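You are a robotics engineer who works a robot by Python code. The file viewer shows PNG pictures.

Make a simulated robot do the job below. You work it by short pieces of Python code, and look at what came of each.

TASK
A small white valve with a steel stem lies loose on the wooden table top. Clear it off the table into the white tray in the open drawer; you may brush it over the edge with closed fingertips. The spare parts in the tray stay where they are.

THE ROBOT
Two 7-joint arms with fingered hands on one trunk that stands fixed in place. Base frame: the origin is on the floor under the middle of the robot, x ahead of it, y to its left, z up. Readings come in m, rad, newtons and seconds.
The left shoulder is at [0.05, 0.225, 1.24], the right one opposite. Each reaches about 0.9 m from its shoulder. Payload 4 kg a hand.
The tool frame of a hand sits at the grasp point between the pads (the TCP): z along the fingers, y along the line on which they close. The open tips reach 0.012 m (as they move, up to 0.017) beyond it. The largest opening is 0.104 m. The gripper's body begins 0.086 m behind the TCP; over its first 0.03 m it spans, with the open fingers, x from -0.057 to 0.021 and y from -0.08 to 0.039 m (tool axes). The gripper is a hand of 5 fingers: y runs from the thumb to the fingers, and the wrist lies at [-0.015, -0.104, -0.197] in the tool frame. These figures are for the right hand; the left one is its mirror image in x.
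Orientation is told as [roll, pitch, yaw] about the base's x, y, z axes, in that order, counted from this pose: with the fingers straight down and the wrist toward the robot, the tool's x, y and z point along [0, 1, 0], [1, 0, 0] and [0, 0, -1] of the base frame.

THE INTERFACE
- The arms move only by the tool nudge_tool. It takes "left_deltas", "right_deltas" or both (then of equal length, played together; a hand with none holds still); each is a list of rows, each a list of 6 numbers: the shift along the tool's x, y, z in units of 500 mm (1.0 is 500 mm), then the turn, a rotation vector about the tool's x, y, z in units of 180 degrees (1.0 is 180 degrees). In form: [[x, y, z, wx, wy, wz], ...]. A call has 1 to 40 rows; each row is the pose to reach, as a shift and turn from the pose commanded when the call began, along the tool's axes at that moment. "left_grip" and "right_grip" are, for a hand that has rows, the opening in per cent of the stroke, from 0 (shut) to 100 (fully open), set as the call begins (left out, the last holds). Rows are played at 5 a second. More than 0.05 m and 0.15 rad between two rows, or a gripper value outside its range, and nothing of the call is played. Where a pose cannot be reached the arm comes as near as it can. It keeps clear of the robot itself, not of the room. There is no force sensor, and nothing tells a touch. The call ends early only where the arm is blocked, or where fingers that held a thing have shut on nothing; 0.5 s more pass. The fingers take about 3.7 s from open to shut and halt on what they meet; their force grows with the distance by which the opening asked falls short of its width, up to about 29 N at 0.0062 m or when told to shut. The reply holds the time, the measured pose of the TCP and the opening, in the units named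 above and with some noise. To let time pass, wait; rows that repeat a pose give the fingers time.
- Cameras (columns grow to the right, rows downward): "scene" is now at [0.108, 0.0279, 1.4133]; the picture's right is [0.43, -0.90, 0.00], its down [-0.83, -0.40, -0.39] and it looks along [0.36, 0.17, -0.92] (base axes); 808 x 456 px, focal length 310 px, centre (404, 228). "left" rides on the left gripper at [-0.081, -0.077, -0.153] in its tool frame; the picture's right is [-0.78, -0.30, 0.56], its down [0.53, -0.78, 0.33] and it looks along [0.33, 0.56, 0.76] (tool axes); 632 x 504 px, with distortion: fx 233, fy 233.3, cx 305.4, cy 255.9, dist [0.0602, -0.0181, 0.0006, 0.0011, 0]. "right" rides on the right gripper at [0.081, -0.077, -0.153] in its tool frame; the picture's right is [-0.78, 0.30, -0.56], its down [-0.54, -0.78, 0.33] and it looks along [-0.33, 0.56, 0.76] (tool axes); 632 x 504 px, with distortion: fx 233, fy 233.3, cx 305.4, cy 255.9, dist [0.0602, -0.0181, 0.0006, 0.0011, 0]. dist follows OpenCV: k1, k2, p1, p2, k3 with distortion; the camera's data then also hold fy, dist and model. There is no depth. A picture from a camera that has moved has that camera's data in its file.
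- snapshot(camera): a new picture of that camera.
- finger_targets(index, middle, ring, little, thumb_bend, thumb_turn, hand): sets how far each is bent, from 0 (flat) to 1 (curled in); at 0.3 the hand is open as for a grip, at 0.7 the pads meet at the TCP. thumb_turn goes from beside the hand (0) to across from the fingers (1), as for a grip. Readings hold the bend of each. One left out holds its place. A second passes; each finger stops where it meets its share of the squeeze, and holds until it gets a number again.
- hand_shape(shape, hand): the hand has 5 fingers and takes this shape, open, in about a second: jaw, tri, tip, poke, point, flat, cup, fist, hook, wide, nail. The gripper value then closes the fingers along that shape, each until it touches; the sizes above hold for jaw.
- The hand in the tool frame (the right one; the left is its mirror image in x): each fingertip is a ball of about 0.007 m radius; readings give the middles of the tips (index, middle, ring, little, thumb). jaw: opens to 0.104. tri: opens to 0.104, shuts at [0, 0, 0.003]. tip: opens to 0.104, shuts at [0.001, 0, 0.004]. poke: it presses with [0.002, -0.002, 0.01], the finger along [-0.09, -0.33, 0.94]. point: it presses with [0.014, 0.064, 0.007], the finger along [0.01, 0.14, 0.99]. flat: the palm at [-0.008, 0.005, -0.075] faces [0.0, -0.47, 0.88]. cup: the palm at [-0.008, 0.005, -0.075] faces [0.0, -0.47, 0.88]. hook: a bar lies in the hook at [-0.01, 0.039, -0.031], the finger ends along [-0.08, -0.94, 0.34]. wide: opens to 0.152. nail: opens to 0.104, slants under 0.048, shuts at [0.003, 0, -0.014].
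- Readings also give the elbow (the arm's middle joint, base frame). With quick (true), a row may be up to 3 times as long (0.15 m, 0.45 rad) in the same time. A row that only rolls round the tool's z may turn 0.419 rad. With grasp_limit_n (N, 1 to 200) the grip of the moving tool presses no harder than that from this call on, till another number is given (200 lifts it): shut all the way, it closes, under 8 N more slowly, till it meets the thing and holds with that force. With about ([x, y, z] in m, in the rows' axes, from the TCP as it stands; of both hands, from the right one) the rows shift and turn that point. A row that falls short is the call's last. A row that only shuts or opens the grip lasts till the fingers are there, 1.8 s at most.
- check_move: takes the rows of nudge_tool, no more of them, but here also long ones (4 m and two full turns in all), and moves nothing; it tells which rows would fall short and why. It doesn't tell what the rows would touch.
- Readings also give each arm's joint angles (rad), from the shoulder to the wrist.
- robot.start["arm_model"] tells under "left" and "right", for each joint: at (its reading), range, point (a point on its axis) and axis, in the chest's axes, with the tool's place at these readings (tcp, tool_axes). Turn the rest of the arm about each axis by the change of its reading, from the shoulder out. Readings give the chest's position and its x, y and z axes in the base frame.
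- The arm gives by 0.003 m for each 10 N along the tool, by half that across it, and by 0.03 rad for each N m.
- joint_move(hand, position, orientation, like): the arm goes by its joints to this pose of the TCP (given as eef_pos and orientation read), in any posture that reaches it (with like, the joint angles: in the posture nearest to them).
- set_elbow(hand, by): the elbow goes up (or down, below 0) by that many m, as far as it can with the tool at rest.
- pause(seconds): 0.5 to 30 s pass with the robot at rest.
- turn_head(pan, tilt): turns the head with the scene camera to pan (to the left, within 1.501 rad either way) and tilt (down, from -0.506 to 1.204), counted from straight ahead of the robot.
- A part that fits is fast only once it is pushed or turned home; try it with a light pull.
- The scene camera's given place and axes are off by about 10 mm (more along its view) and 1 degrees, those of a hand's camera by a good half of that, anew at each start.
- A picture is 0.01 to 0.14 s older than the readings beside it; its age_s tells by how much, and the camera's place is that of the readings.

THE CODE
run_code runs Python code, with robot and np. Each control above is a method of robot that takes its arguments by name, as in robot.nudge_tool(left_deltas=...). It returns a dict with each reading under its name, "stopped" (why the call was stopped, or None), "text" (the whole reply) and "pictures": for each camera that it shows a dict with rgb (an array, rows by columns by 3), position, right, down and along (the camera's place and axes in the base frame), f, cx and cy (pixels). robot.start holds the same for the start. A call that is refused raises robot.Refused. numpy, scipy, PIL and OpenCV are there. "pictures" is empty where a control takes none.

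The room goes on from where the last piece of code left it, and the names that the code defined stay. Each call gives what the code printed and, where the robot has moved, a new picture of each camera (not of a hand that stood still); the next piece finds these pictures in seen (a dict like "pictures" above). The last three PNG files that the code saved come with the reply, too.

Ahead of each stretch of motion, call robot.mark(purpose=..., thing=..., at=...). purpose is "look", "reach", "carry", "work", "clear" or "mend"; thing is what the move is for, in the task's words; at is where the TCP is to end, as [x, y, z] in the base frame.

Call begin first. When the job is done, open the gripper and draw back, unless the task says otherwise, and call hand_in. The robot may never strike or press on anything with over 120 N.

Request:
begin()

```text
The code runs in /workdir/runs/start0.
time: 0.0
left_eef_pos: [0.5648, 0.3004, 0.9878]
left_orientation: [0.001, 0.0, 0.163]
left_opening: 0.1033
left_shape: jaw
left_bend: [0.3, 0.3, 0.3, 0.3, 0.3, 0.97]
left_fingertips: [[-0.0061, 0.0579, 0.0032], [0.0107, 0.0595, 0.0042], [0.0276, 0.0598, -0.0005], [0.0428, 0.0573, -0.0196], [-0.0007, -0.0583, 0.0018]]
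left_joint angles: [0.583, 0.728, -0.384, 1.936, 0.553, -1.604, 0.651]
left_elbow: [0.2128, 0.4509, 1.0245]
right_eef_pos: [0.619, -0.178, 0.9729]
right_orientation: [0.0, -0.001, 0.162]
right_opening: 0.1036
right_shape: jaw
right_bend: [0.3, 0.3, 0.3, 0.3, 0.3, 0.97]
right_fingertips: [[0.0046, 0.0578, 0.0025], [-0.0114, 0.0593, 0.0037], [-0.0279, 0.0591, 0.0007], [-0.043, 0.0568, -0.0182], [-0.0003, -0.0587, 0.0022]]
right_joint angles: [0.66, 0.321, -0.36, 1.724, 0.398, -1.588, 0.262]
right_elbow: [0.2691, -0.3257, 0.9838]
chest position: [-0.0005, 0.0008, 1.2401]
chest axes: [[1.0, 0.0, 0.0], [0.0, 1.0, 0.0], [0.0, 0.0, 1.0]]
head pan, tilt: [0.449, 1.166]
at 0 s; pictures: scene, right, left
```

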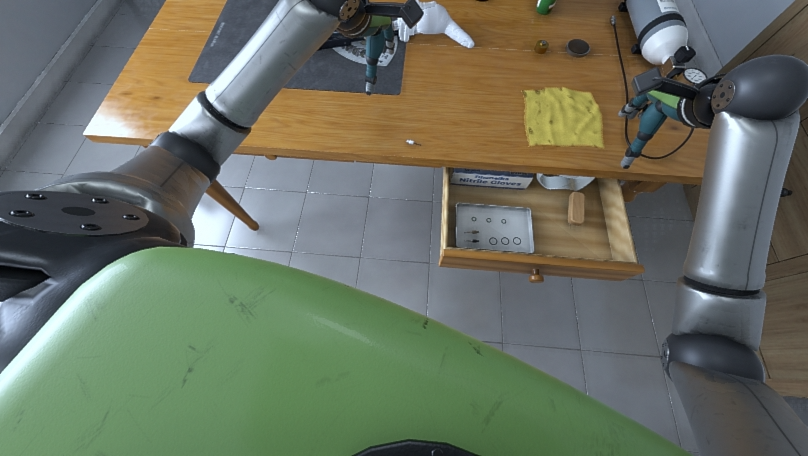

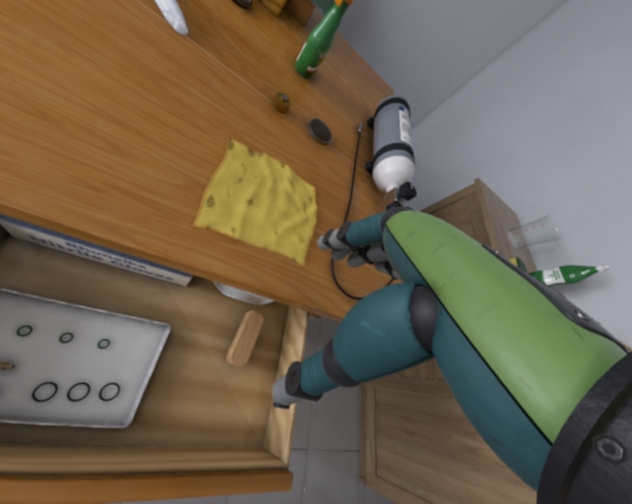

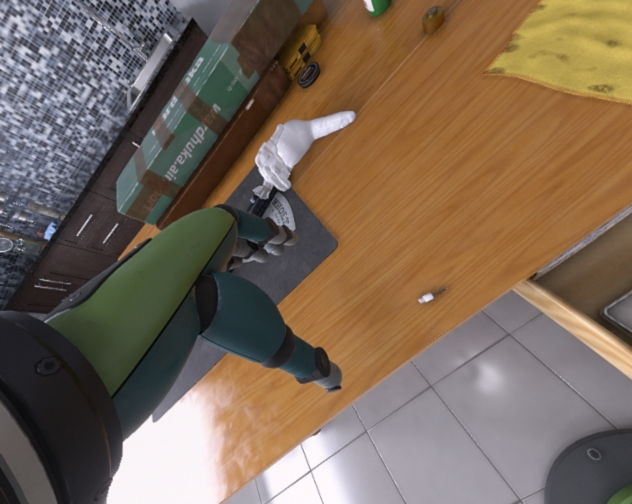

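```python
from PIL import Image
import cv2, json
S=robot.start
print(S.keys())
P=S['pictures']
for k,v in P.items():
    print(k,{a:(b if a!='rgb' else b.shape) for a,b in v.items()})
def crop(p,box,s,name):
    im=Image.fromarray(p['rgb']).crop(box)
    im=im.resize((im.width*s,im.height*s),Image.BICUBIC); im.save(name)
crop(P['scene'],(380,110,660,300),5,'a.png')
crop(P['left'],(390,260,480,330),12,'b.png')
crop(P['scene'],(392,128,436,160),20,'c.png')
print(S['arm_model'])
```

```text
dict_keys(['stopped', 'text', 'time', 'left_eef_pos', 'left_orientation', 'left_opening', 'left_shape', 'left_bend', 'left_fingertips', 'left_joint angles', 'left_elbow', 'right_eef_pos', 'right_orientation', 'right_opening', 'right_shape', 'right_bend', 'right_fingertips', 'right_joint angles', 'right_elbow', 'chest position', 'chest axes', 'head pan, tilt', 'pictures', 'arm_model'])
scene {'position': array([0.108 , 0.0279, 1.4133]), 'right': array([ 0.4334, -0.9012,  0.    ]), 'down': array([-0.8283, -0.3983, -0.3941]), 'along': array([ 0.3552,  0.1708, -0.9191]), 'f': 310.1, 'cx': 404.0, 'cy': 228.0, 'age_s': 0.098, 'rgb': (456, 808, 3)}
right {'position': array([ 0.5291, -0.1109,  1.1249]), 'right': array([ 0.4181, -0.7166,  0.5583]), 'down': array([-0.679 , -0.6548, -0.3319]), 'along': array([ 0.6034, -0.2403, -0.7603]), 'f': 233.0, 'cx': 305.4, 'cy': 255.9, 'fy': 233.3, 'dist': array([ 0.0602, -0.0181,  0.0006,  0.0011,  0.    ]), 'model': 'radial', 'age_s': 0.109, 'rgb': (504, 632, 3)}
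left {'position': array([0.501 , 0.2086, 1.1407]), 'right': array([-0.167 , -0.8136, -0.5569]), 'down': array([-0.8525,  0.4029, -0.333 ]), 'along': array([ 0.4953,  0.4192, -0.7608]), 'f': 233.0, 'cx': 305.4, 'cy': 255.9, 'fy': 233.3, 'dist': array([ 0.0602, -0.0181,  0.0006,  0.0011,  0.    ]), 'model': 'radial', 'age_s': 0.097, 'rgb': (504, 632, 3)}
{'left': {'at': [0.58381, 0.7278, -0.3845, 1.9354, 0.5524, -1.60448, 0.65153], 'range': [[-1.15192, 2.96706], [-0.40143, 2.56563], [-2.56563, 2.56563], [0.03491, 2.51327], [-2.86234, 2.86234], [-2.00713, 2.00713], [-3.00197, 3.00197]], 'point': [[0.05, 0.155, 0.0], [0.05, 0.225, 0.0], [0.0932, 0.2948, -0.0654], [0.2123, 0.4522, -0.212], [0.3008, 0.41, -0.1682], [0.4589, 0.298, -0.0548], [0.4916, 0.3034, -0.0988]], 'axis': [[0.0, -1.0, 0.0], [0.8344, 0.0, 0.5511], [-0.4115, -0.6652, 0.623], [0.0269, -0.6922, -0.7212], [-0.7044, 0.4988, -0.505], [-0.3493, -0.8629, -0.3651], [-0.5938, -0.0976, 0.7987]], 'slides': [False, False, False, False, False, False, False], 'tcp': [0.5644, 0.3002, -0.2521], 'tool_axes': [[-0.1617, 0.9868, 0.0003], [0.9868, 0.1617, 0.0], [-0.0001, 0.0003, -1.0]]}, 'right': {'at': [0.66008, 0.32149, -0.35954, 1.72386, 0.39863, -1.58755, 0.26128], 'range': [[-1.15192, 2.96706], [-0.40143, 2.56563], [-2.56563, 2.56563], [0.03491, 2.51327], [-2.86234, 2.86234], [-2.00713, 2.00713], [-3.00197, 3.00197]], 'point': [[0.05, -0.155, 0.0], [0.05, -0.225, 0.0], [0.1111, -0.2582, -0.0787], [0.2698, -0.3289, -0.2526], [0.3587, -0.2942, -0.2031], [0.5179, -0.2094, -0.0697], [0.5505, -0.204, -0.1136]], 'axis': [[0.0, -1.0, 0.0], [-0.79, 0.0, -0.6132], [0.5817, -0.316, -0.7495], [0.0965, -0.8881, 0.4493], [0.7095, 0.378, 0.5948], [0.3599, -0.92, 0.1554], [0.5939, 0.0975, -0.7986]], 'slides': [False, False, False, False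, False, False, False], 'tcp': [0.6185, -0.1777, -0.2669], 'tool_axes': [[-0.1619, 0.9868, 0.0], [0.9868, 0.1619, 0.0], [0.0, 0.0001, -1.0]]}}
at 0 s; pictures: a.png, b.png, c.png
```

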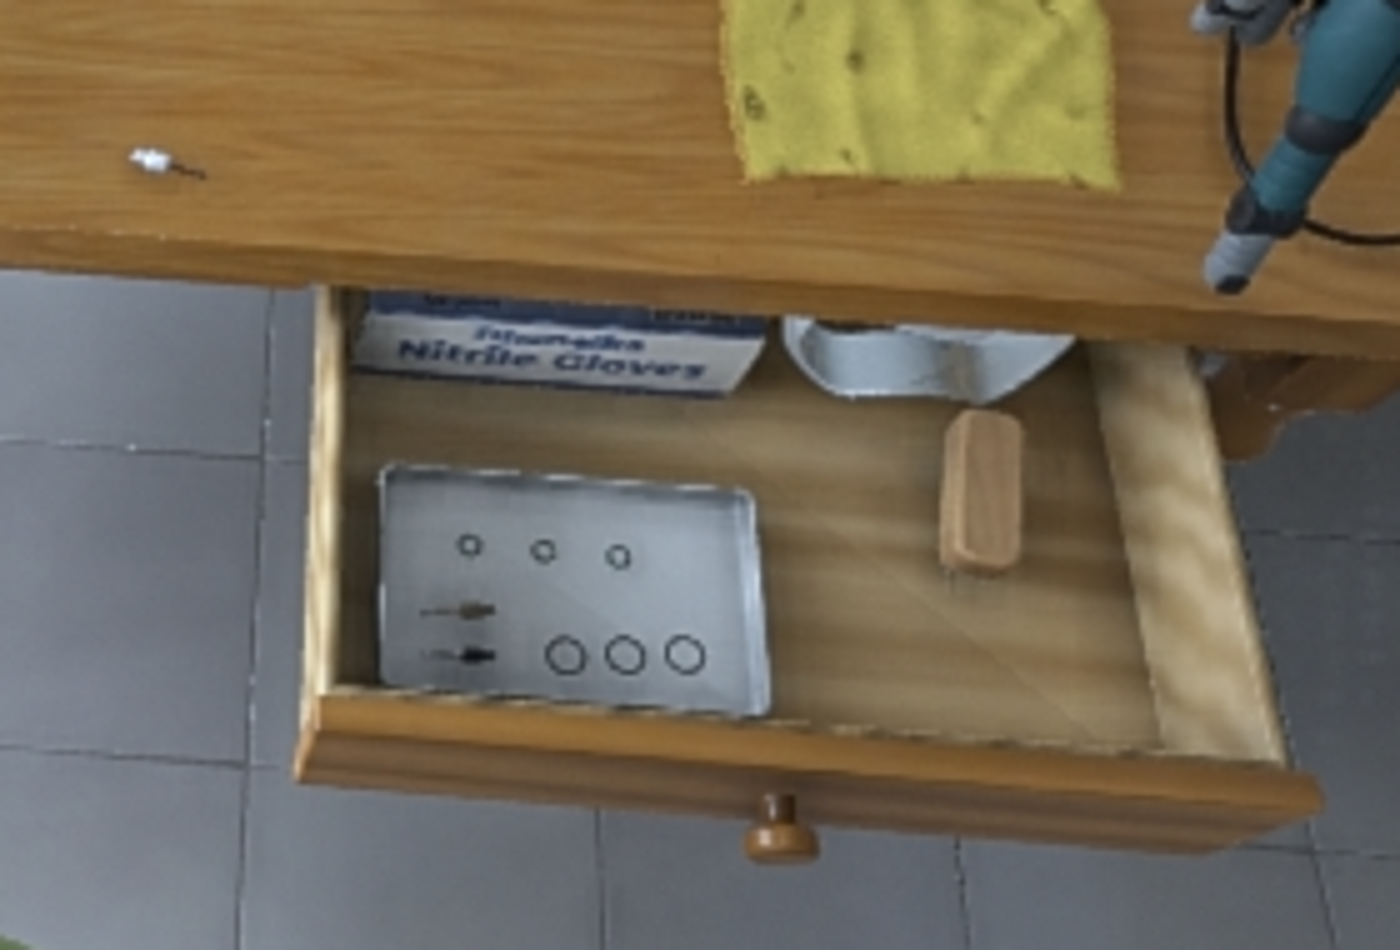

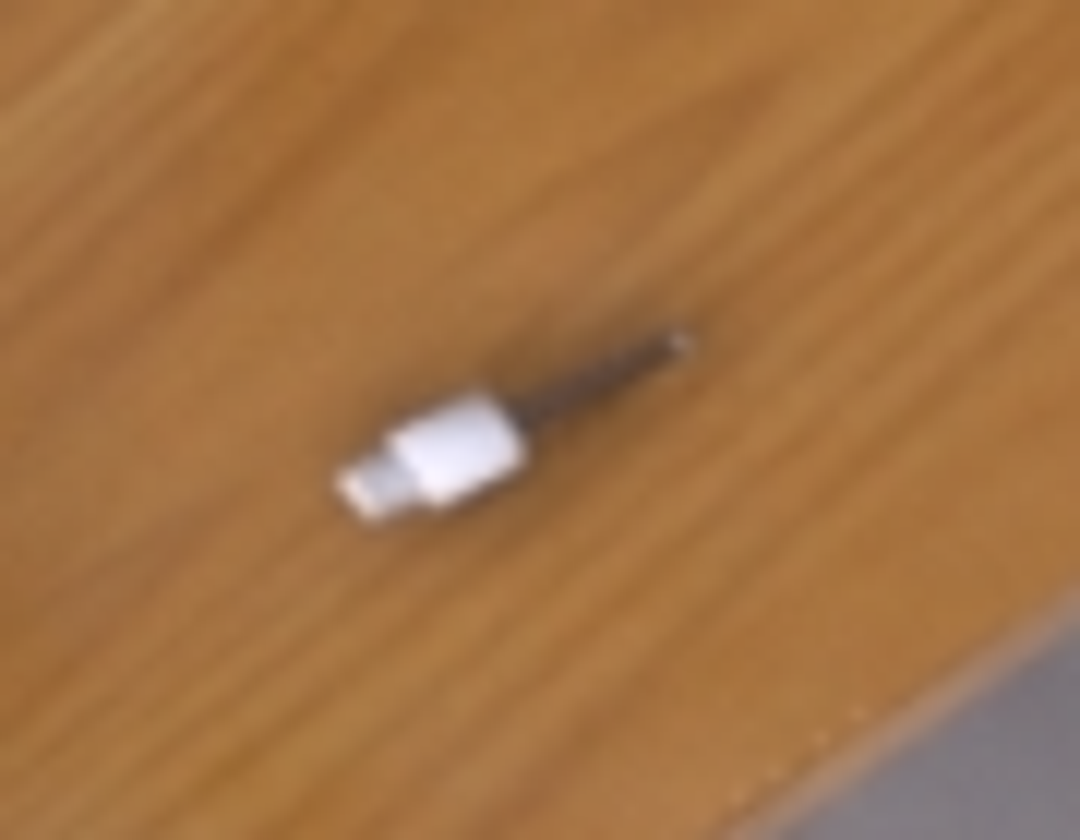

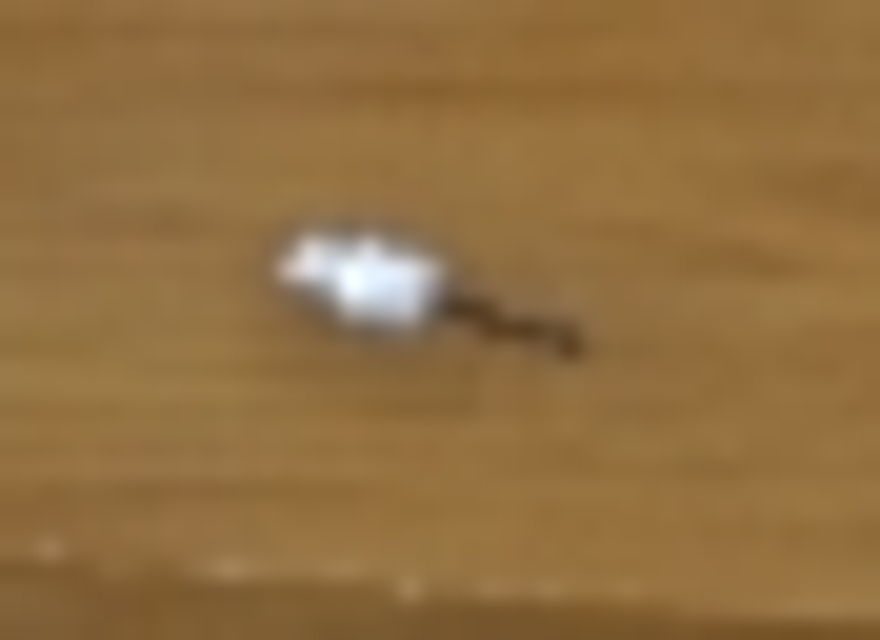

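```python
def ray(p,u,v):
    if 'dist' in p:
        K=np.array([[p['f'],0,p['cx']],[0,p['fy'],p['cy']],[0,0,1.]])
        x,y=cv2.undistortPointsIter(np.array([[[u,v]]],float),K,np.array(p['dist']),None,None,(3,100,1e-10))[0,0]
    else:
        x,y=(u-p['cx'])/p['f'],(v-p['cy'])/p['f']
    d=p['right']*x+p['down']*y+p['along']
    return np.array(p['position']),d/np.linalg.norm(d)
def proj(p,X):
    d=np.array(X)-p['position']
    x,y=d@p['right']/(d@p['along']),d@p['down']/(d@p['along'])
    if 'dist' in p:
        k1,k2,p1,p2,k3=p['dist'];r2=x*x+y*y;k=1+k1*r2+k2*r2*r2+k3*r2**3
        x,y=x*k+2*p1*x*y+p2*(r2+2*x*x),y*k+p1*(r2+2*y*y)+2*p2*x*y
        return np.array([p['cx']+p['f']*x,p['cy']+p['fy']*y])
    return np.array([p['cx']+p['f']*x,p['cy']+p['f']*y])
def tri(*rs):
    A=np.zeros((3,3));b=np.zeros(3)
    for o,d in rs:
        M=np.eye(3)-np.outer(d,d);A+=M;b+=M@o
    X=np.linalg.solve(A,b)
    return X,[round(float(np.linalg.norm(np.cross(X-o,d))),4) for o,d in rs]
def onz(p,u,v,z):
    o,d=ray(p,u,v);return o+d*(z-o[2])/d[2]
np.set_printoptions(precision=4,suppress=True)
sc,L,R=P['scene'],P['left'],P['right']
print('valve',tri(ray(sc,411.2,142.4),ray(L,428.1,297.5)))
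crop(sc,(500,20,640,170),7,'a.png')
crop(L,(400,0,632,130),5,'b.png')
crop(R,(150,0,360,280),4,'c.png')
```

```text
valve (array([0.5891, 0.2351, 0.7589]), [0.003, 0.003])
at 0 s; pictures: a.png, b.png, c.png
```

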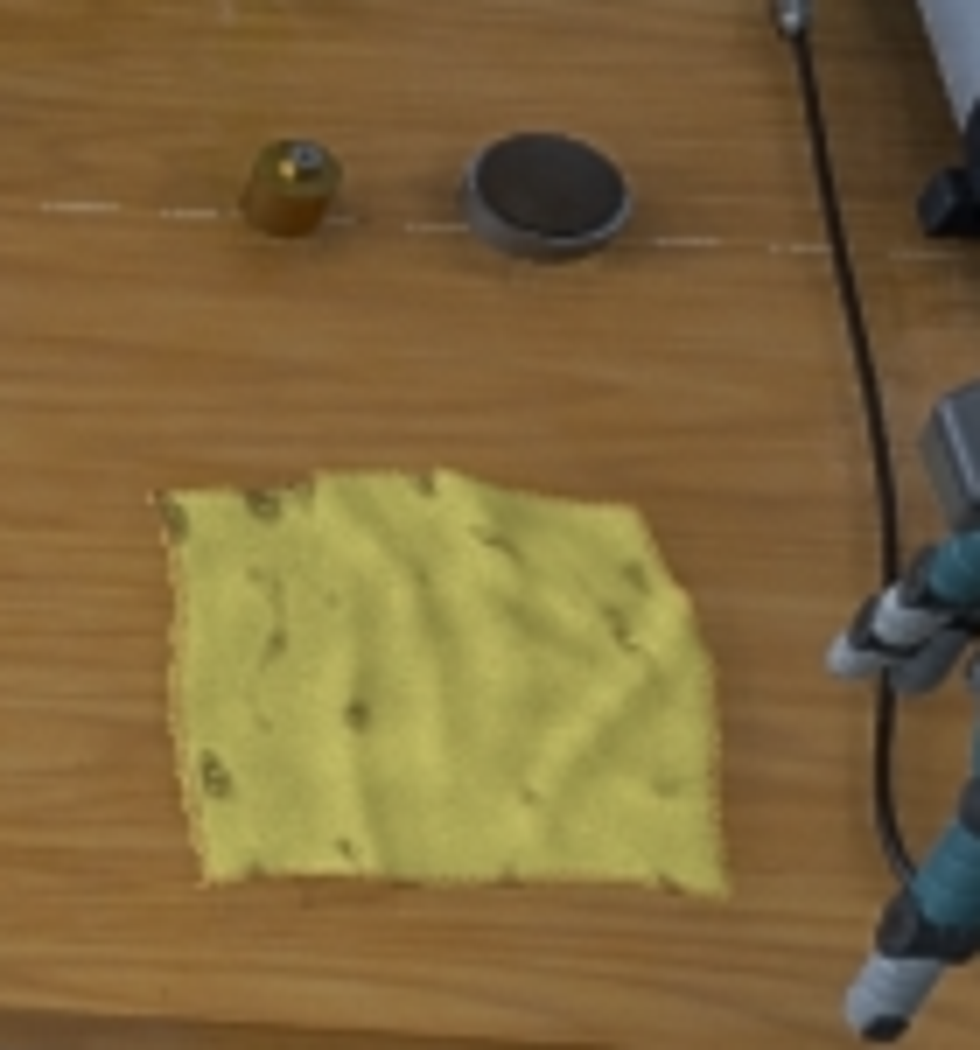

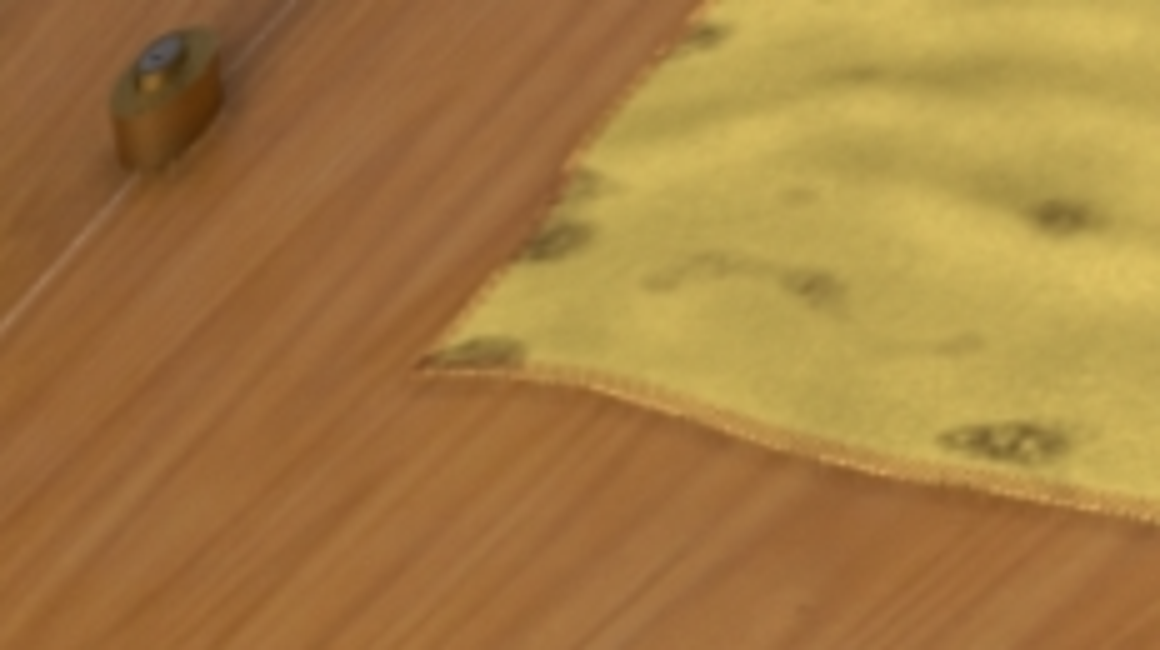

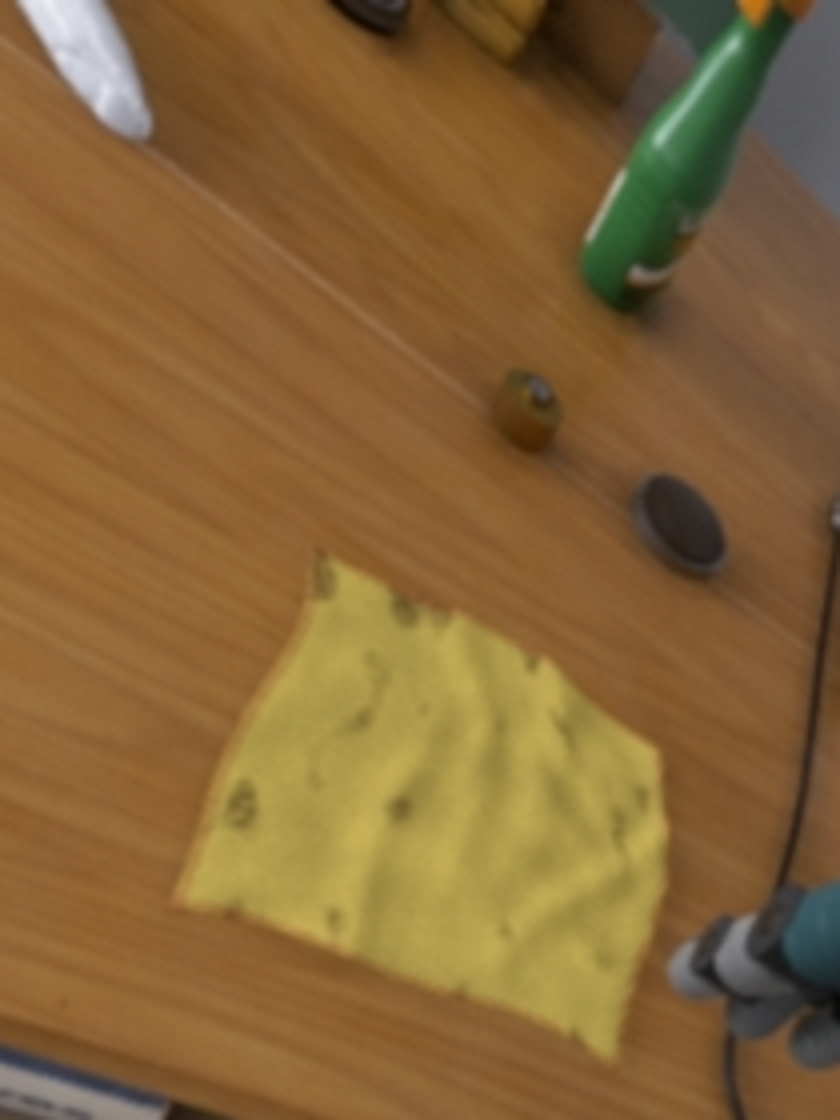

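```python
def A(u,v): return (500+u/7-.5,20+v/7-.5)
def B(u,v): return (400+u/5-.5,v/5-.5)
def C(u,v): return (150+u/4-.5,v/4-.5)
feats={'jar':(A(305,155),B(158,55),C(538,388)),
'st1':(A(215,772),B(1008,440),C(241,803)),
'st2':(A(357,714),B(1060,215),C(400,808)),
'st3':(A(262,503),B(555,240),C(403,609)),
'corner':(A(153,495),B(418,368),C(320,548)),
'st4':(A(275,643),B(812,286),C(361,719))}
for k,(a,b,c) in feats.items():
    print(k,tri(ray(sc,*a),ray(L,*b),ray(R,*c)),'LR',tri(ray(L,*b),ray(R,*c)),'sR',tri(ray(sc,*a),ray(R,*c))[0])
crop(R,(0,200,320,504),4,'a.png')
crop(L,(490,200,632,400),6,'b.png')
crop(sc,(435,160,545,275),10,'c.png')
```

```text
jar (array([1.0559, 0.0295, 0.8153]), [0.0167, 0.0116, 0.0063]) LR (array([1.0678, 0.0272, 0.8178]), [0.0036, 0.0036]) sR [1.0636 0.0307 0.8037]
st1 (array([ 0.7518, -0.0327,  0.7829]), [0.0107, 0.0098, 0.0012]) LR (array([ 0.7525, -0.0345,  0.7903]), [0.004, 0.004]) sR [ 0.7694 -0.0288  0.754 ]
st2 (array([ 0.8035, -0.074 ,  0.7836]), [0.013, 0.0108, 0.0028]) LR (array([ 0.8054, -0.0765,  0.7903]), [0.0043, 0.0043]) sR [ 0.8429 -0.0731  0.734 ]
st3 (array([ 0.8916, -0.0109,  0.7858]), [0.0141, 0.011, 0.0035]) LR (array([ 0.8947, -0.0133,  0.7921]), [0.004, 0.004]) sR [ 0.9214 -0.0061  0.7528]
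corner (array([0.8813, 0.0299, 0.7835]), [0.0147, 0.0102, 0.0046]) LR (array([0.8837, 0.0279, 0.7909]), [0.0027, 0.0027]) sR [0.9017 0.0358 0.7586]
st4 (array([ 0.826 , -0.0361,  0.7825]), [0.0132, 0.0106, 0.0028]) LR (array([ 0.8278, -0.0383,  0.7896]), [0.0038, 0.0038]) sR [ 0.8581 -0.032   0.7428]
at 0 s; pictures: a.png, b.png, c.png
```

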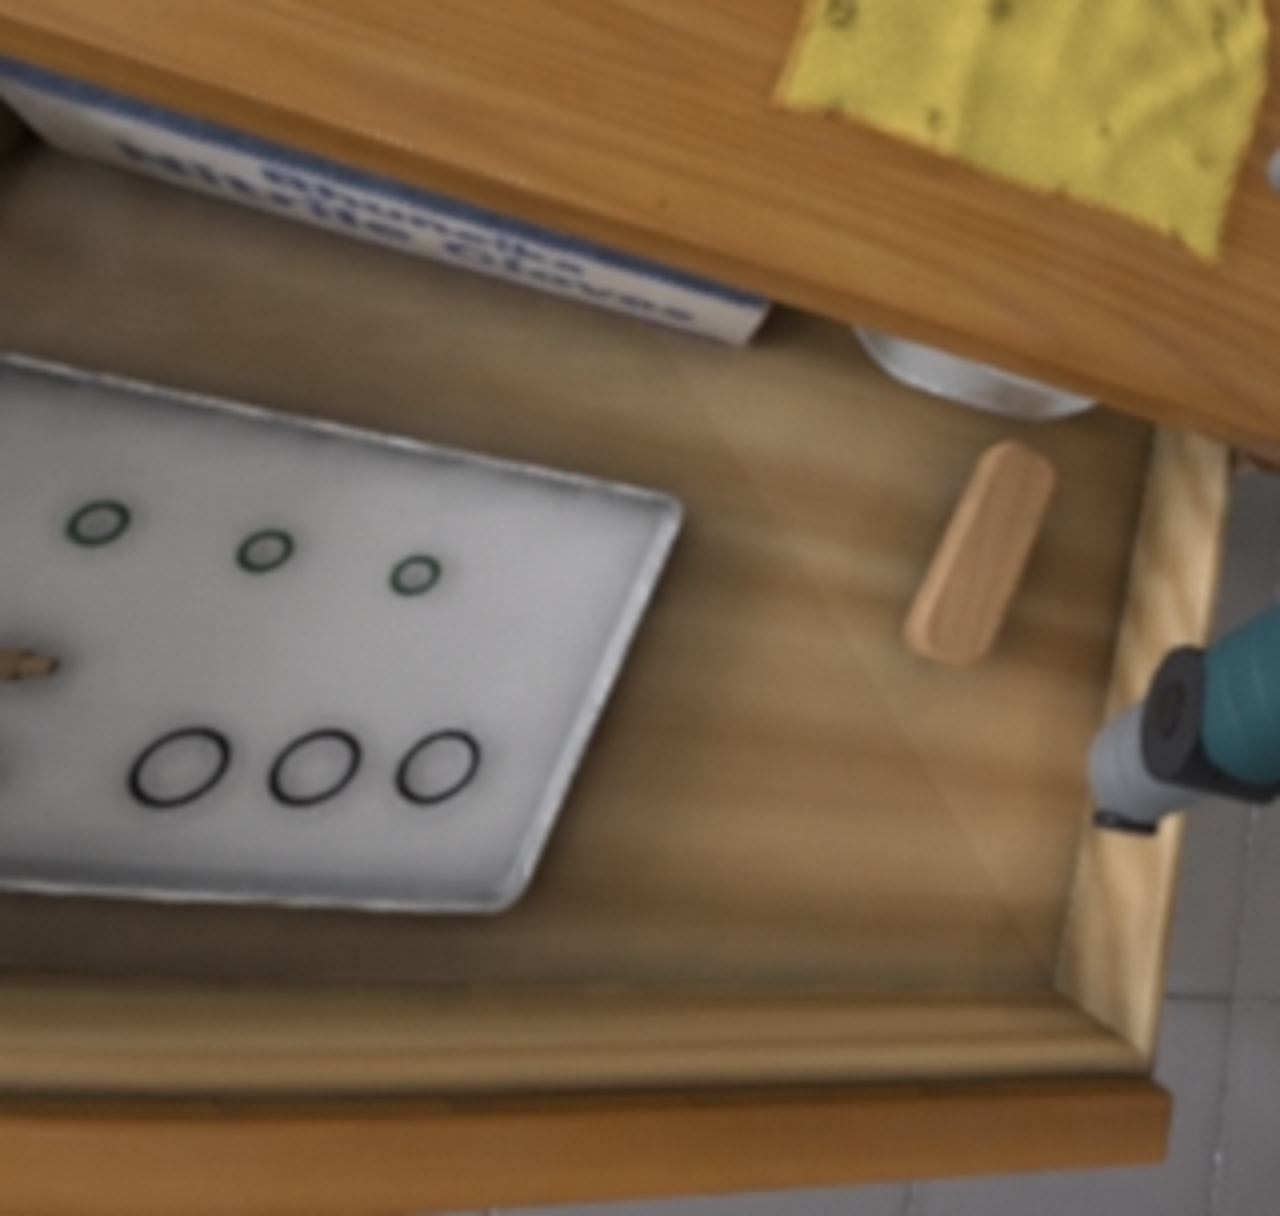

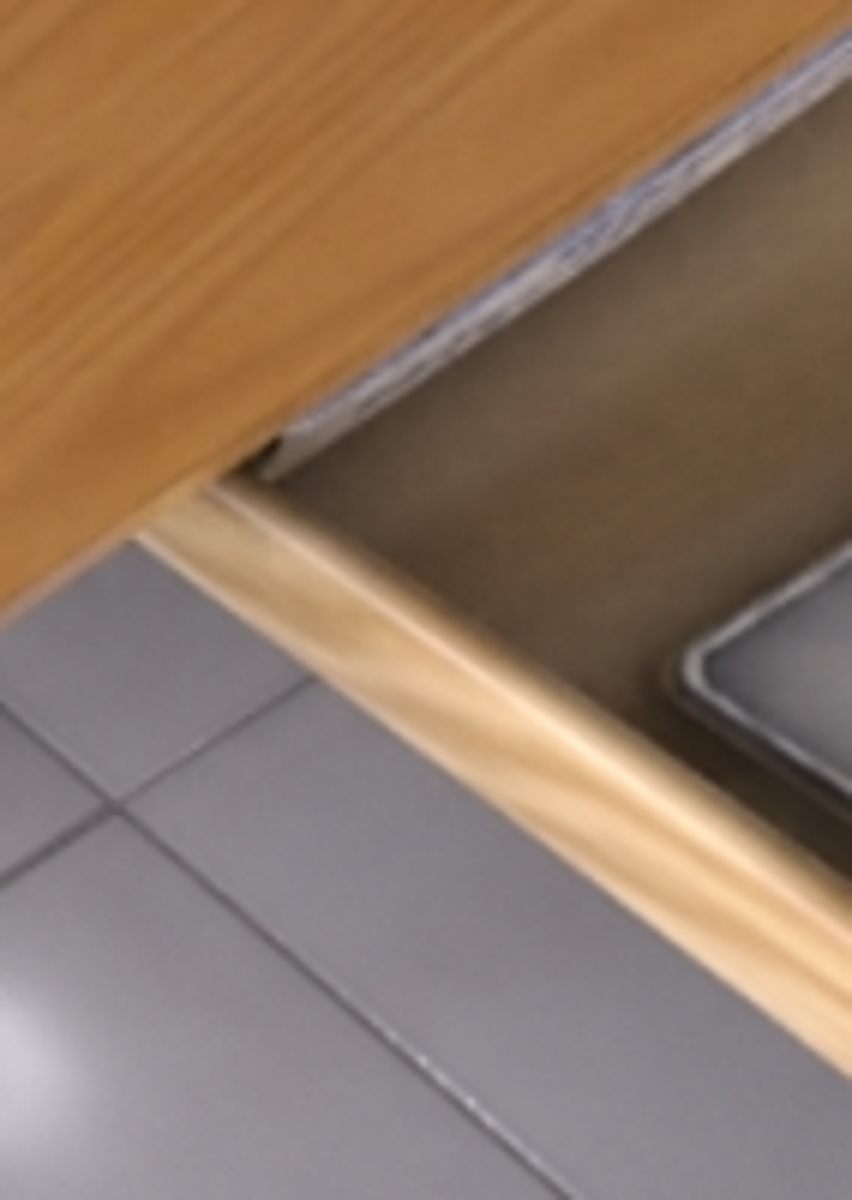

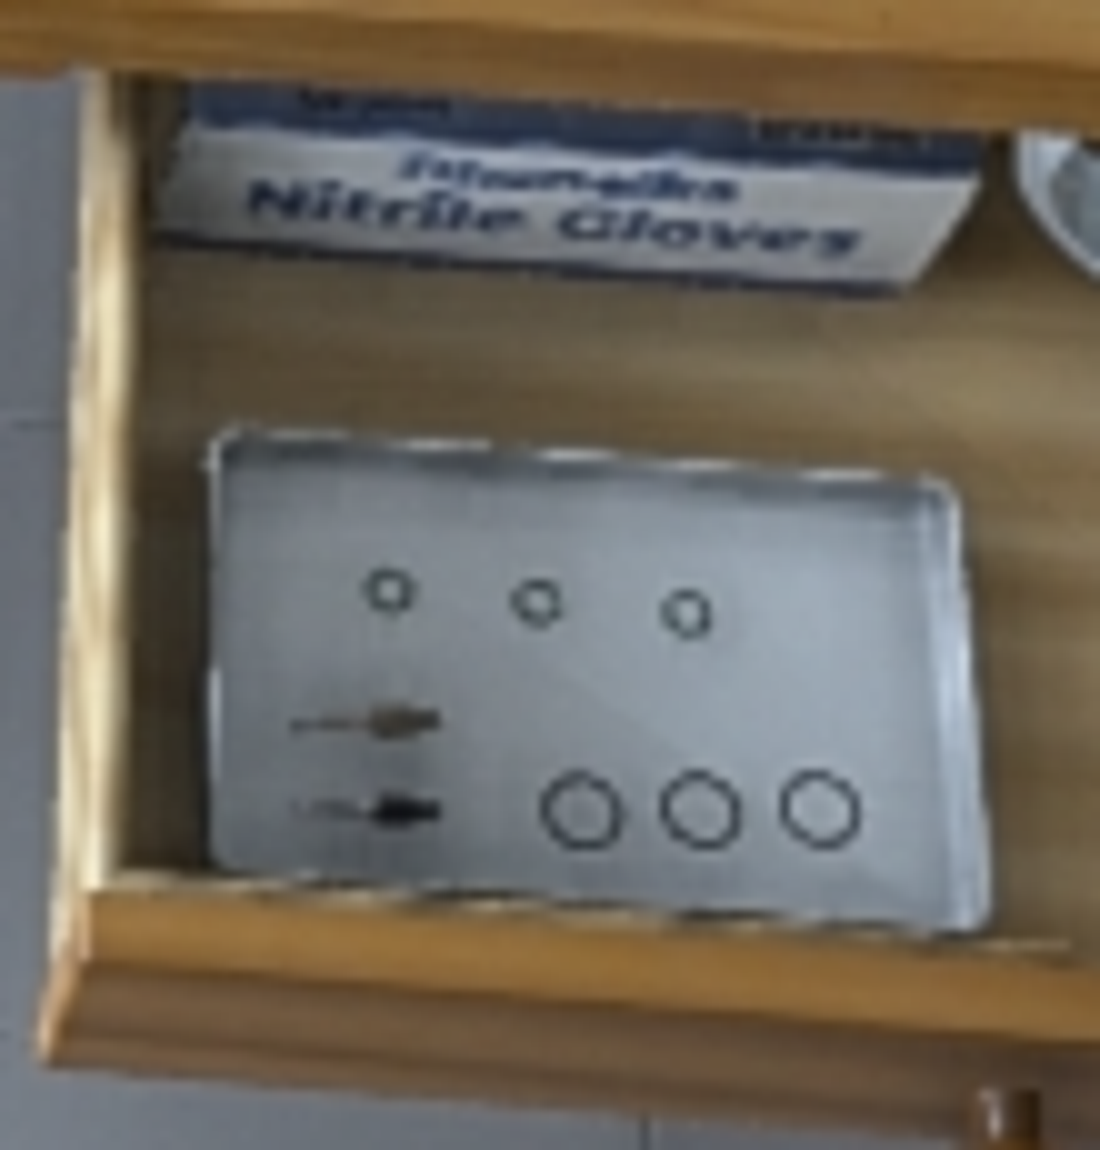

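```python
for uv in [(508.7,333.7),(432,386),(368,430),(310,471)]:
    X=onz(L,*uv,0);print(X,proj(sc,X))
for uv in [(307,449)]:
    X=onz(R,*uv,0);print(X,proj(sc,X))
crop(L,(260,310,560,504),4,'a.png')
crop(sc,(190,140,450,320),5,'b.png')
crop(sc,(170,0,500,130),4,'c.png')
```

```text
[0.5711 0.0939 0.    ] [433.6957 258.9404]
[0.4513 0.4013 0.    ] [364.7793 253.8842]
[0.3368 0.7052 0.    ] [298.0179 248.2506]
[0.2176 1.0238 0.    ] [229.2125 242.3056]
[ 0.5969 -0.957   0.    ] [665.373  357.3933]
at 0 s; pictures: a.png, b.png, c.png
```

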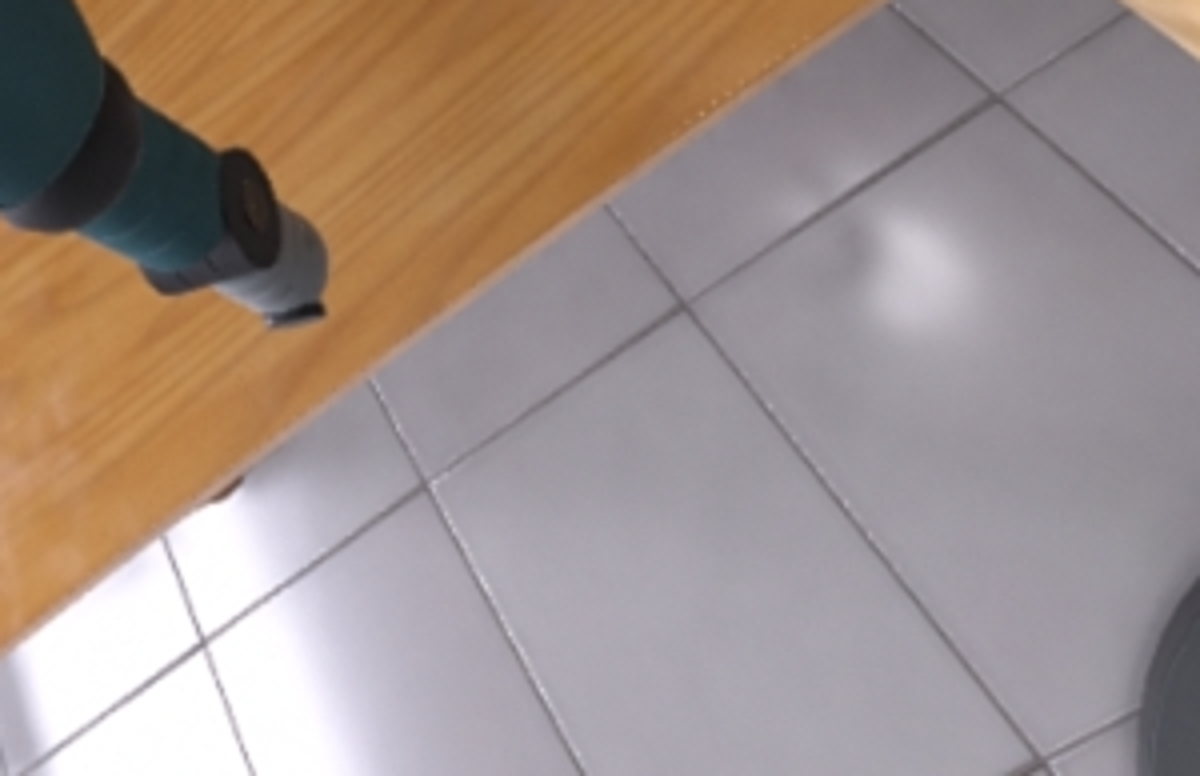

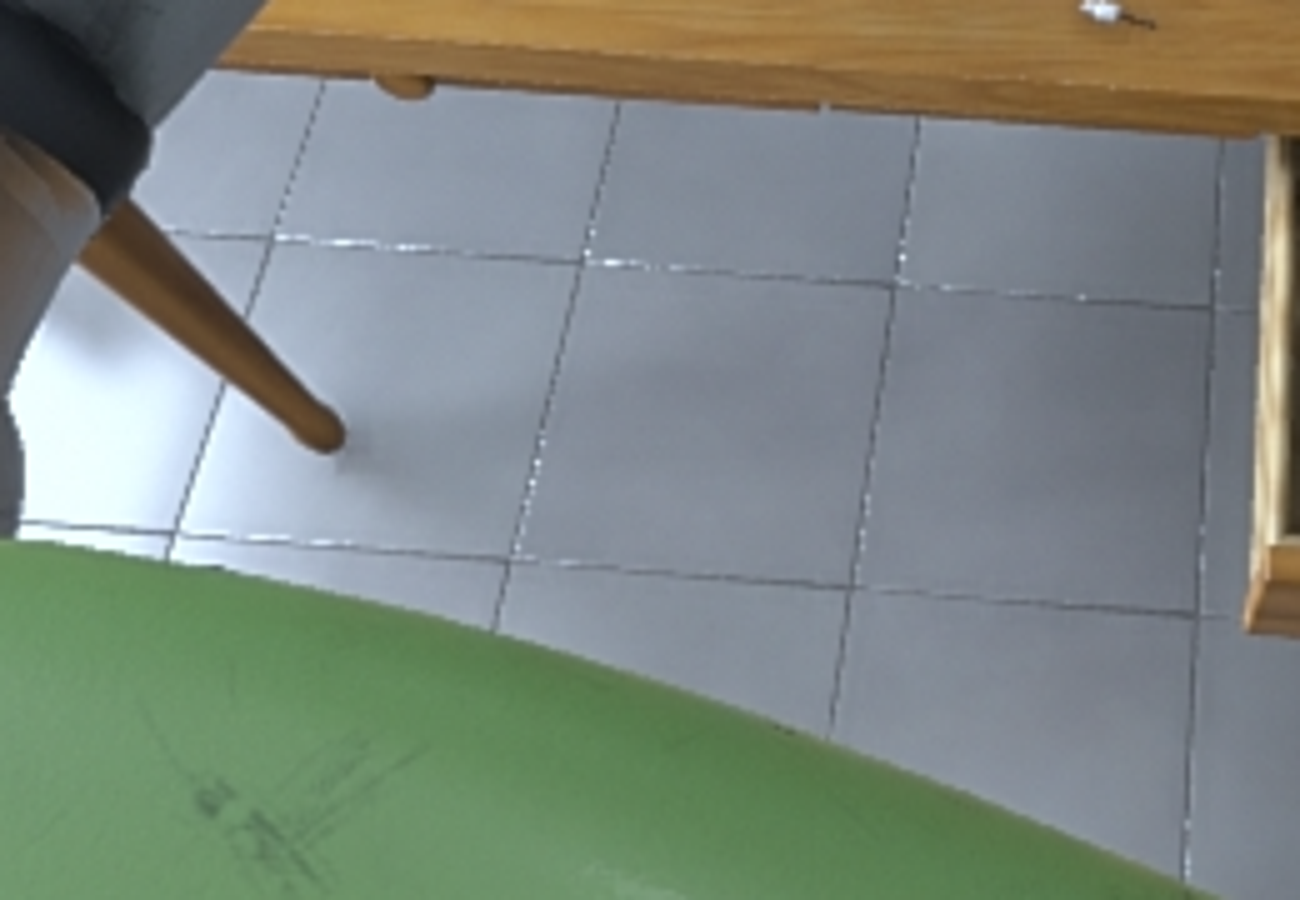

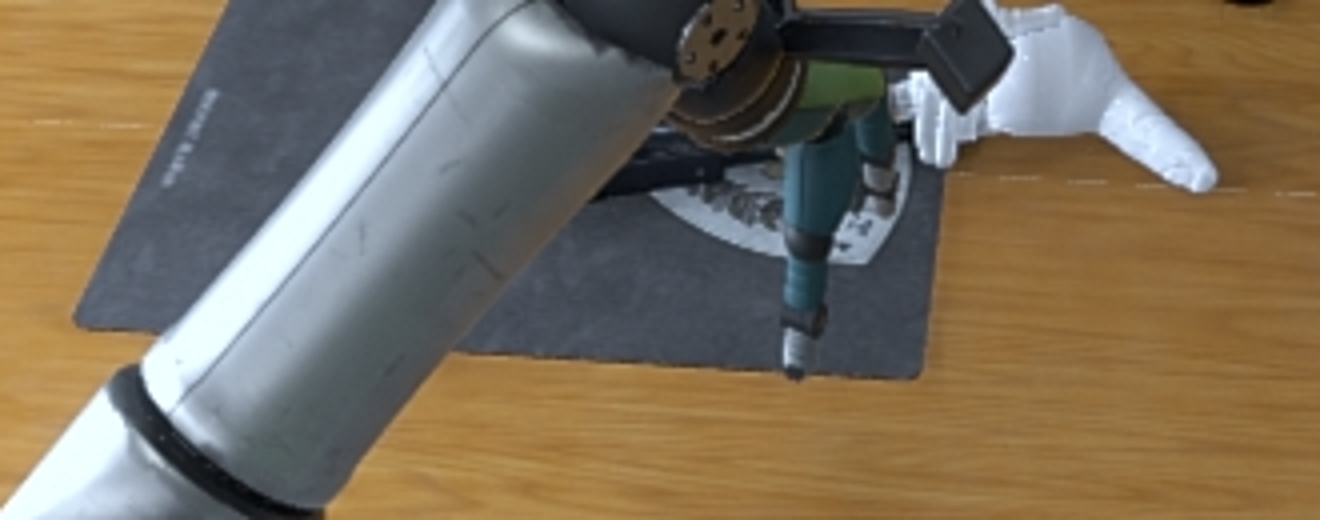

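```python
from scipy.spatial.transform import Rotation as Rot
from scipy.optimize import least_squares
def F(x0,y0,s): return lambda u,v:(x0+u/s-.5,y0+v/s-.5)
La=F(260,310,4);Sb=F(190,140,5);Sc=F(170,0,4);Ra=F(0,200,4);Lb=F(490,200,6);St=F(435,160,10);Lv=F(390,260,12);Sv=F(392,128,20);Sd=F(380,110,5)
pics={'s0':('scene',sc),'l0':('left',L),'r0':('right',R)}
obs={}
for k,(a,b,c) in feats.items(): obs[k]={'s0':a,'l0':b,'r0':c}
obs['f1']={'s0':Sb(1198,615),'l0':La(996,97)}
obs['f2']={'s0':Sb(852,587),'l0':La(686,304)}
obs['f3']={'s0':Sb(513,559),'l0':La(428,484)}
obs['f4']={'s0':Sb(175,533),'l0':La(203,642)}
obs['f5']={'s0':Sb(1186,893)}
del obs['f5']
obs['valve']={'s0':Sv(388,288),'l0':Lv(457,450)}
obs['vtip']={'s0':Sv(582,345),'l0':Lv(690,338)}
obs['vend']={'s0':Sv(285,258),'l0':Lv(352,498)}
obs['g1']={'s0':St(390,591),'r0':Ra(98,523)}
obs['g2']={'s0':St(538,603),'r0':Ra(265,550)}
obs['g3']={'s0':St(687,614),'r0':Ra(415,575)}
obs['k1']={'s0':St(582,811),'r0':Ra(180,767)}
obs['k2']={'s0':St(701,811),'r0':Ra(315,767)}
obs['k3']={'s0':St(820,810),'r0':Ra(438,766)}
obs['trBR']={'s0':St(953,483),'r0':Ra(678,501)}
obs['trFR']={'s0':St(985,926),'r0':Ra(513,904)}
obs['trBL']={'s0':St(217,436),'l0':Lb(688,668)}
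obs['drFR']={'s0':Sd(1283,768),'r0':Ra(1150,1075)}
obs['mat']={'s0':Sc(920,378),'l0':(337.5,243.5)}
obs['glove']={'s0':Sc(1212,183),'l0':(354.5,115),'r0':C(145,135)}
zfix={'f1':0,'f2':0,'f3':0,'f4':0}
ztab={'mat':(0.002,0.002),'valve':(0.004,0.001),'vtip':(0.003,0.002),'vend':(0.004,.002),'corner':(0.002,0.002),'st1':(0.003,0.003),'st4':(0.003,0.003)}
def corr(p,e):
    M=np.array([p['right'],p['down'],p['along']]).T
    q=dict(p);q['position']=p['position']+M@e[:3]
    M2=M@Rot.from_rotvec(e[3:]).as_matrix()
    q['right'],q['down'],q['along']=M2.T
    return q
R0=np.array([[0,1,0],[1,0,0],[0,0,-1.]]).T
def toolR(o): return Rot.from_euler('xyz',o).as_matrix()@R0
known=[]
for h,uv in (('left',Sc(796,362)),('right',A(881,1003))):
    X=np.array(S[h+'_eef_pos'])+toolR(S[h+'_orientation'])@np.array(S[h+'_fingertips'][4])
    print(h,X,proj(sc,X),uv, proj(P[h],X))
    known.append(('s0',X,uv,1.5))
cams=['scene','left','right']
def BA():
    names=list(obs)
    X0=[tri(*[ray(pics[k][1],*uv) for k,uv in obs[n].items()])[0] for n in names]
    x0=np.r_[np.zeros(18),0.78,np.ravel(X0)]
    def res(x,show=False):
        E={c:x[6*i:6*i+6] for i,c in enumerate(cams)};zt=x[18];r=[]
        for c in cams:
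            s=1 if c=='scene' else .6
            r+=list(E[c]/(s*np.array([.006,.006,.01,.011,.011,.011])))
        Q={k:corr(p,E[c]) for k,(c,p) in pics.items()}
        for i,n in enumerate(names):
            X=x[19+3*i:22+3*i];rr=[]
            for k,uv in obs[n].items(): rr+=list((proj(Q[k],X)-uv))
            if show: print(n,X,np.round(rr,1))
            r+=list(np.array(rr)/.5)
            if n in zfix: r.append((X[2]-zfix[n])/.002)
            if n in ztab: r.append((X[2]-zt-ztab[n][0])/ztab[n][1])
        for k,X,uv,s in known: r+=list((proj(Q[k],X)-uv)/s)
        return np.array(r)
    o=least_squares(res,x0,loss='soft_l1',f_scale=2,x_scale=0.01)
    res(o.x,True);sd=np.sqrt(np.diag(np.linalg.inv(o.jac.T@o.jac)))
    E={c:o.x[6*i:6*i+6] for i,c in enumerate(cams)}
    print(E,'zt',o.x[18],sd[18],'valve sd',sd[19+3*names.index('valve'):][:3])
    return E,o.x[18],{n:o.x[19+3*i:22+3*i] for i,n in enumerate(names)}
E,zt,W=BA()
```

```text
left [0.5074 0.2903 0.986 ] [370.1022  85.1502] (368.5, 90.0) [333.9466 376.6318]
right [ 0.5611 -0.1878  0.9706] [632.2051 160.8545] (625.3571428571429, 162.78571428571428) [278.5282 377.8584]
jar [1.0562 0.0262 0.8156] [-0.1 -0.1  0.2  0.2  0.3 -0.2]
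st1 [ 0.7471 -0.0339  0.789 ] [-0.3  0.4 -0.  -0.2  0.1 -0.1]
st2 [ 0.7983 -0.0749  0.7895] [-0.   0.1  0.1  0.1  0.1 -0.2]
st3 [ 0.8866 -0.0132  0.7906] [-0.   0.1  0.1  0.2  0.2 -0.3]
corner [0.8764 0.0272 0.7884] [ 0.1 -0.4 -0.2 -0.1 -0.3  0.5]
st4 [ 0.8206 -0.0376  0.7884] [ 0.   0.   0.   0.   0.  -0.1]
f1 [0.5584 0.1005 0.0001] [-0.1  0.1  0.  -0.1]
f2 [0.4415 0.4108 0.0001] [ 0.2  0.1 -0.2  0. ]
f3 [0.3248 0.7206 0.0002] [ 0.   0.2 -0.1 -0.1]
f4 [ 0.2087  1.0334 -0.0003] [ 0.  -0.4  0.1  0.2]
valve [0.5777 0.2293 0.7899] [-0.2  0.   0.1 -0.1]
vtip [0.5819 0.2039 0.7883] [-0.2 -0.2  0.1 -0. ]
vend [0.5759 0.2414 0.7904] [ 0.3  0.2 -0.2  0.1]
g1 [0.507  0.0069 0.672 ] [ 0.1  0.1 -0.  -0.1]
g2 [ 0.5211 -0.0299  0.6717] [ 0.  0. -0. -0.]
g3 [ 0.5349 -0.0672  0.6722] [ 0.  0. -0. -0.]
k1 [ 0.4689 -0.0605  0.6719] [ 0.2  0.1 -0.1 -0.1]
k2 [ 0.4825 -0.0881  0.6719] [ 0.  0. -0. -0.]
k3 [ 0.4961 -0.1156  0.6721] [-0.1 -0.1  0.   0.1]
trBR [ 0.5929 -0.1153  0.6902] [-0.5 -0.4  0.2  0.3]
trFR [ 0.4777 -0.1613  0.6833] [ 0.1  0.1 -0.1 -0.1]
trBL [0.5242 0.0651 0.685 ] [ 0.3 -0.1 -0.1  0.1]
drFR [ 0.5238 -0.3677  0.743 ] [ 0.3 -0.  -0.2 -0.1]
mat [0.7163 0.3285 0.7874] [-0.3 -0.4  0.3 -0. ]
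glove [0.9902 0.2132 0.7876] [ 0.3  0.1 -0.4 -0.3 -0.4  0.3]
{'scene': array([-0.0024,  0.0012, -0.0109,  0.0081,  0.0089,  0.0025]), 'left': array([ 0.005 ,  0.0018, -0.0013, -0.0063, -0.003 ,  0.0104]), 'right': array([-0.0048, -0.0015,  0.0069, -0.    , -0.    , -0.0001])} zt 0.7858688176779188 0.00424502001906905 valve sd [0.0034 0.0026 0.0043]
at 0 s; pictures: none, as the robot has not moved
```

```python
Lc=corr(L,E['left']);scc=corr(sc,E['scene']);Rc=corr(R,E['right'])
n=np.array([0.936,0.353,0]);t=np.array([-0.353,0.936,0])
pts={k:onz(Lc,*Lv(*uv),zt+.005) for k,uv in dict(a=(388,437),b=(482,392),c=(528,462),d=(436,507),e=(336,478),f=(368,521),tip=(692,337)).items()}
print(pts)
print('dia',np.linalg.norm(pts['a']-pts['d']),'len',np.linalg.norm(pts['a']-pts['b']))
ax=pts['tip']-(pts['e']+pts['f'])/2;print(ax,np.arctan2(ax[0],-ax[1]))
for uv in [La(880,3),La(607,197),La(370,372),La(160,532)]:
    X=onz(Lc,*uv,zt);print('edge',X,X@n,X@t)
for k in ['valve','g1','g2','g3','k1','k2','k3','trBR','trFR','trBL','drFR']: print(k,round(W[k]@n,4),round(W[k]@t,4))
cmd={'p':np.array(S['left_eef_pos']),'R':toolR([0,0,0.163])}
def rows_for(poses):
    out=[]
    for p,Rm in poses:
        d=cmd['R'].T@(np.array(p)-cmd['p'])/.5
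        w=Rot.from_matrix(cmd['R'].T@Rm).as_rotvec()/np.pi
        out.append([float(a) for a in np.r_[d,w]])
    return out
for yaw in (0.16,-0.2,0.36):
  tg=0.468*n-0.275*t
  print(yaw,tg,robot.check_move(left_deltas=rows_for([([.578,.229,.79],toolR([0,0,.16])),([.578,.229,.84],toolR([0,0,.16])),(tg+[0,0,.83],toolR([0,0,yaw])),(tg+[0,0,.67],toolR([0,0,yaw]))]))['text'])
```

```text
{'a': array([0.581 , 0.2352, 0.7909]), 'b': array([0.5825, 0.2246, 0.7909]), 'c': array([0.574 , 0.2235, 0.7909]), 'd': array([0.5723, 0.2337, 0.7909]), 'e': array([0.5784, 0.2419, 0.7909]), 'f': array([0.573 , 0.2407, 0.7909]), 'tip': array([0.5814, 0.2039, 0.7909])}
dia 0.00878621468130862 len 0.010745032505599588
[ 0.0057 -0.0374  0.    ] 0.15049823870763468
edge [0.5467 0.1851 0.7859] 0.5769993468229475 -0.019744493638524516
edge [0.5118 0.2787 0.7859] 0.5773640800649509 0.08017339420678733
edge [0.4757 0.3753 0.7859] 0.5776836874882468 0.18335427644580843
edge [0.4388 0.4738 0.7859] 0.5779825591868633 0.2886123497141604
valve 0.6217 0.0107
g1 0.477 -0.1725
g2 0.4772 -0.212
g3 0.477 -0.2517
k1 0.4175 -0.2221
k2 0.4205 -0.2527
k3 0.4236 -0.2834
trBR 0.5142 -0.3172
trFR 0.3902 -0.3196
trBL 0.5136 -0.1241
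drFR 0.3605 -0.5291
0.16 [ 0.5351 -0.0922  0.    ] every row is in reach
left fingertips at the last pose, as now bent (base frame): [[0.593, -0.089, 0.667], [0.591, -0.072, 0.666], [0.589, -0.055, 0.67], [0.584, -0.041, 0.689], [0.476, -0.102, 0.668]]
-0.2 [ 0.5351 -0.0922  0.    ] every row is in reach
left fingertips at the last pose, as now bent (base frame): [[0.59, -0.11, 0.667], [0.594, -0.093, 0.666], [0.599, -0.077, 0.67], [0.599, -0.062, 0.689], [0.477, -0.081, 0.668]]
0.36 [ 0.5351 -0.0922  0.    ] every row is in reach
left fingertips at the last pose, as now bent (base frame): [[0.591, -0.078, 0.667], [0.586, -0.061, 0.666], [0.581, -0.045, 0.67], [0.573, -0.032, 0.689], [0.479, -0.113, 0.668]]
at 0 s; pictures: scene
```

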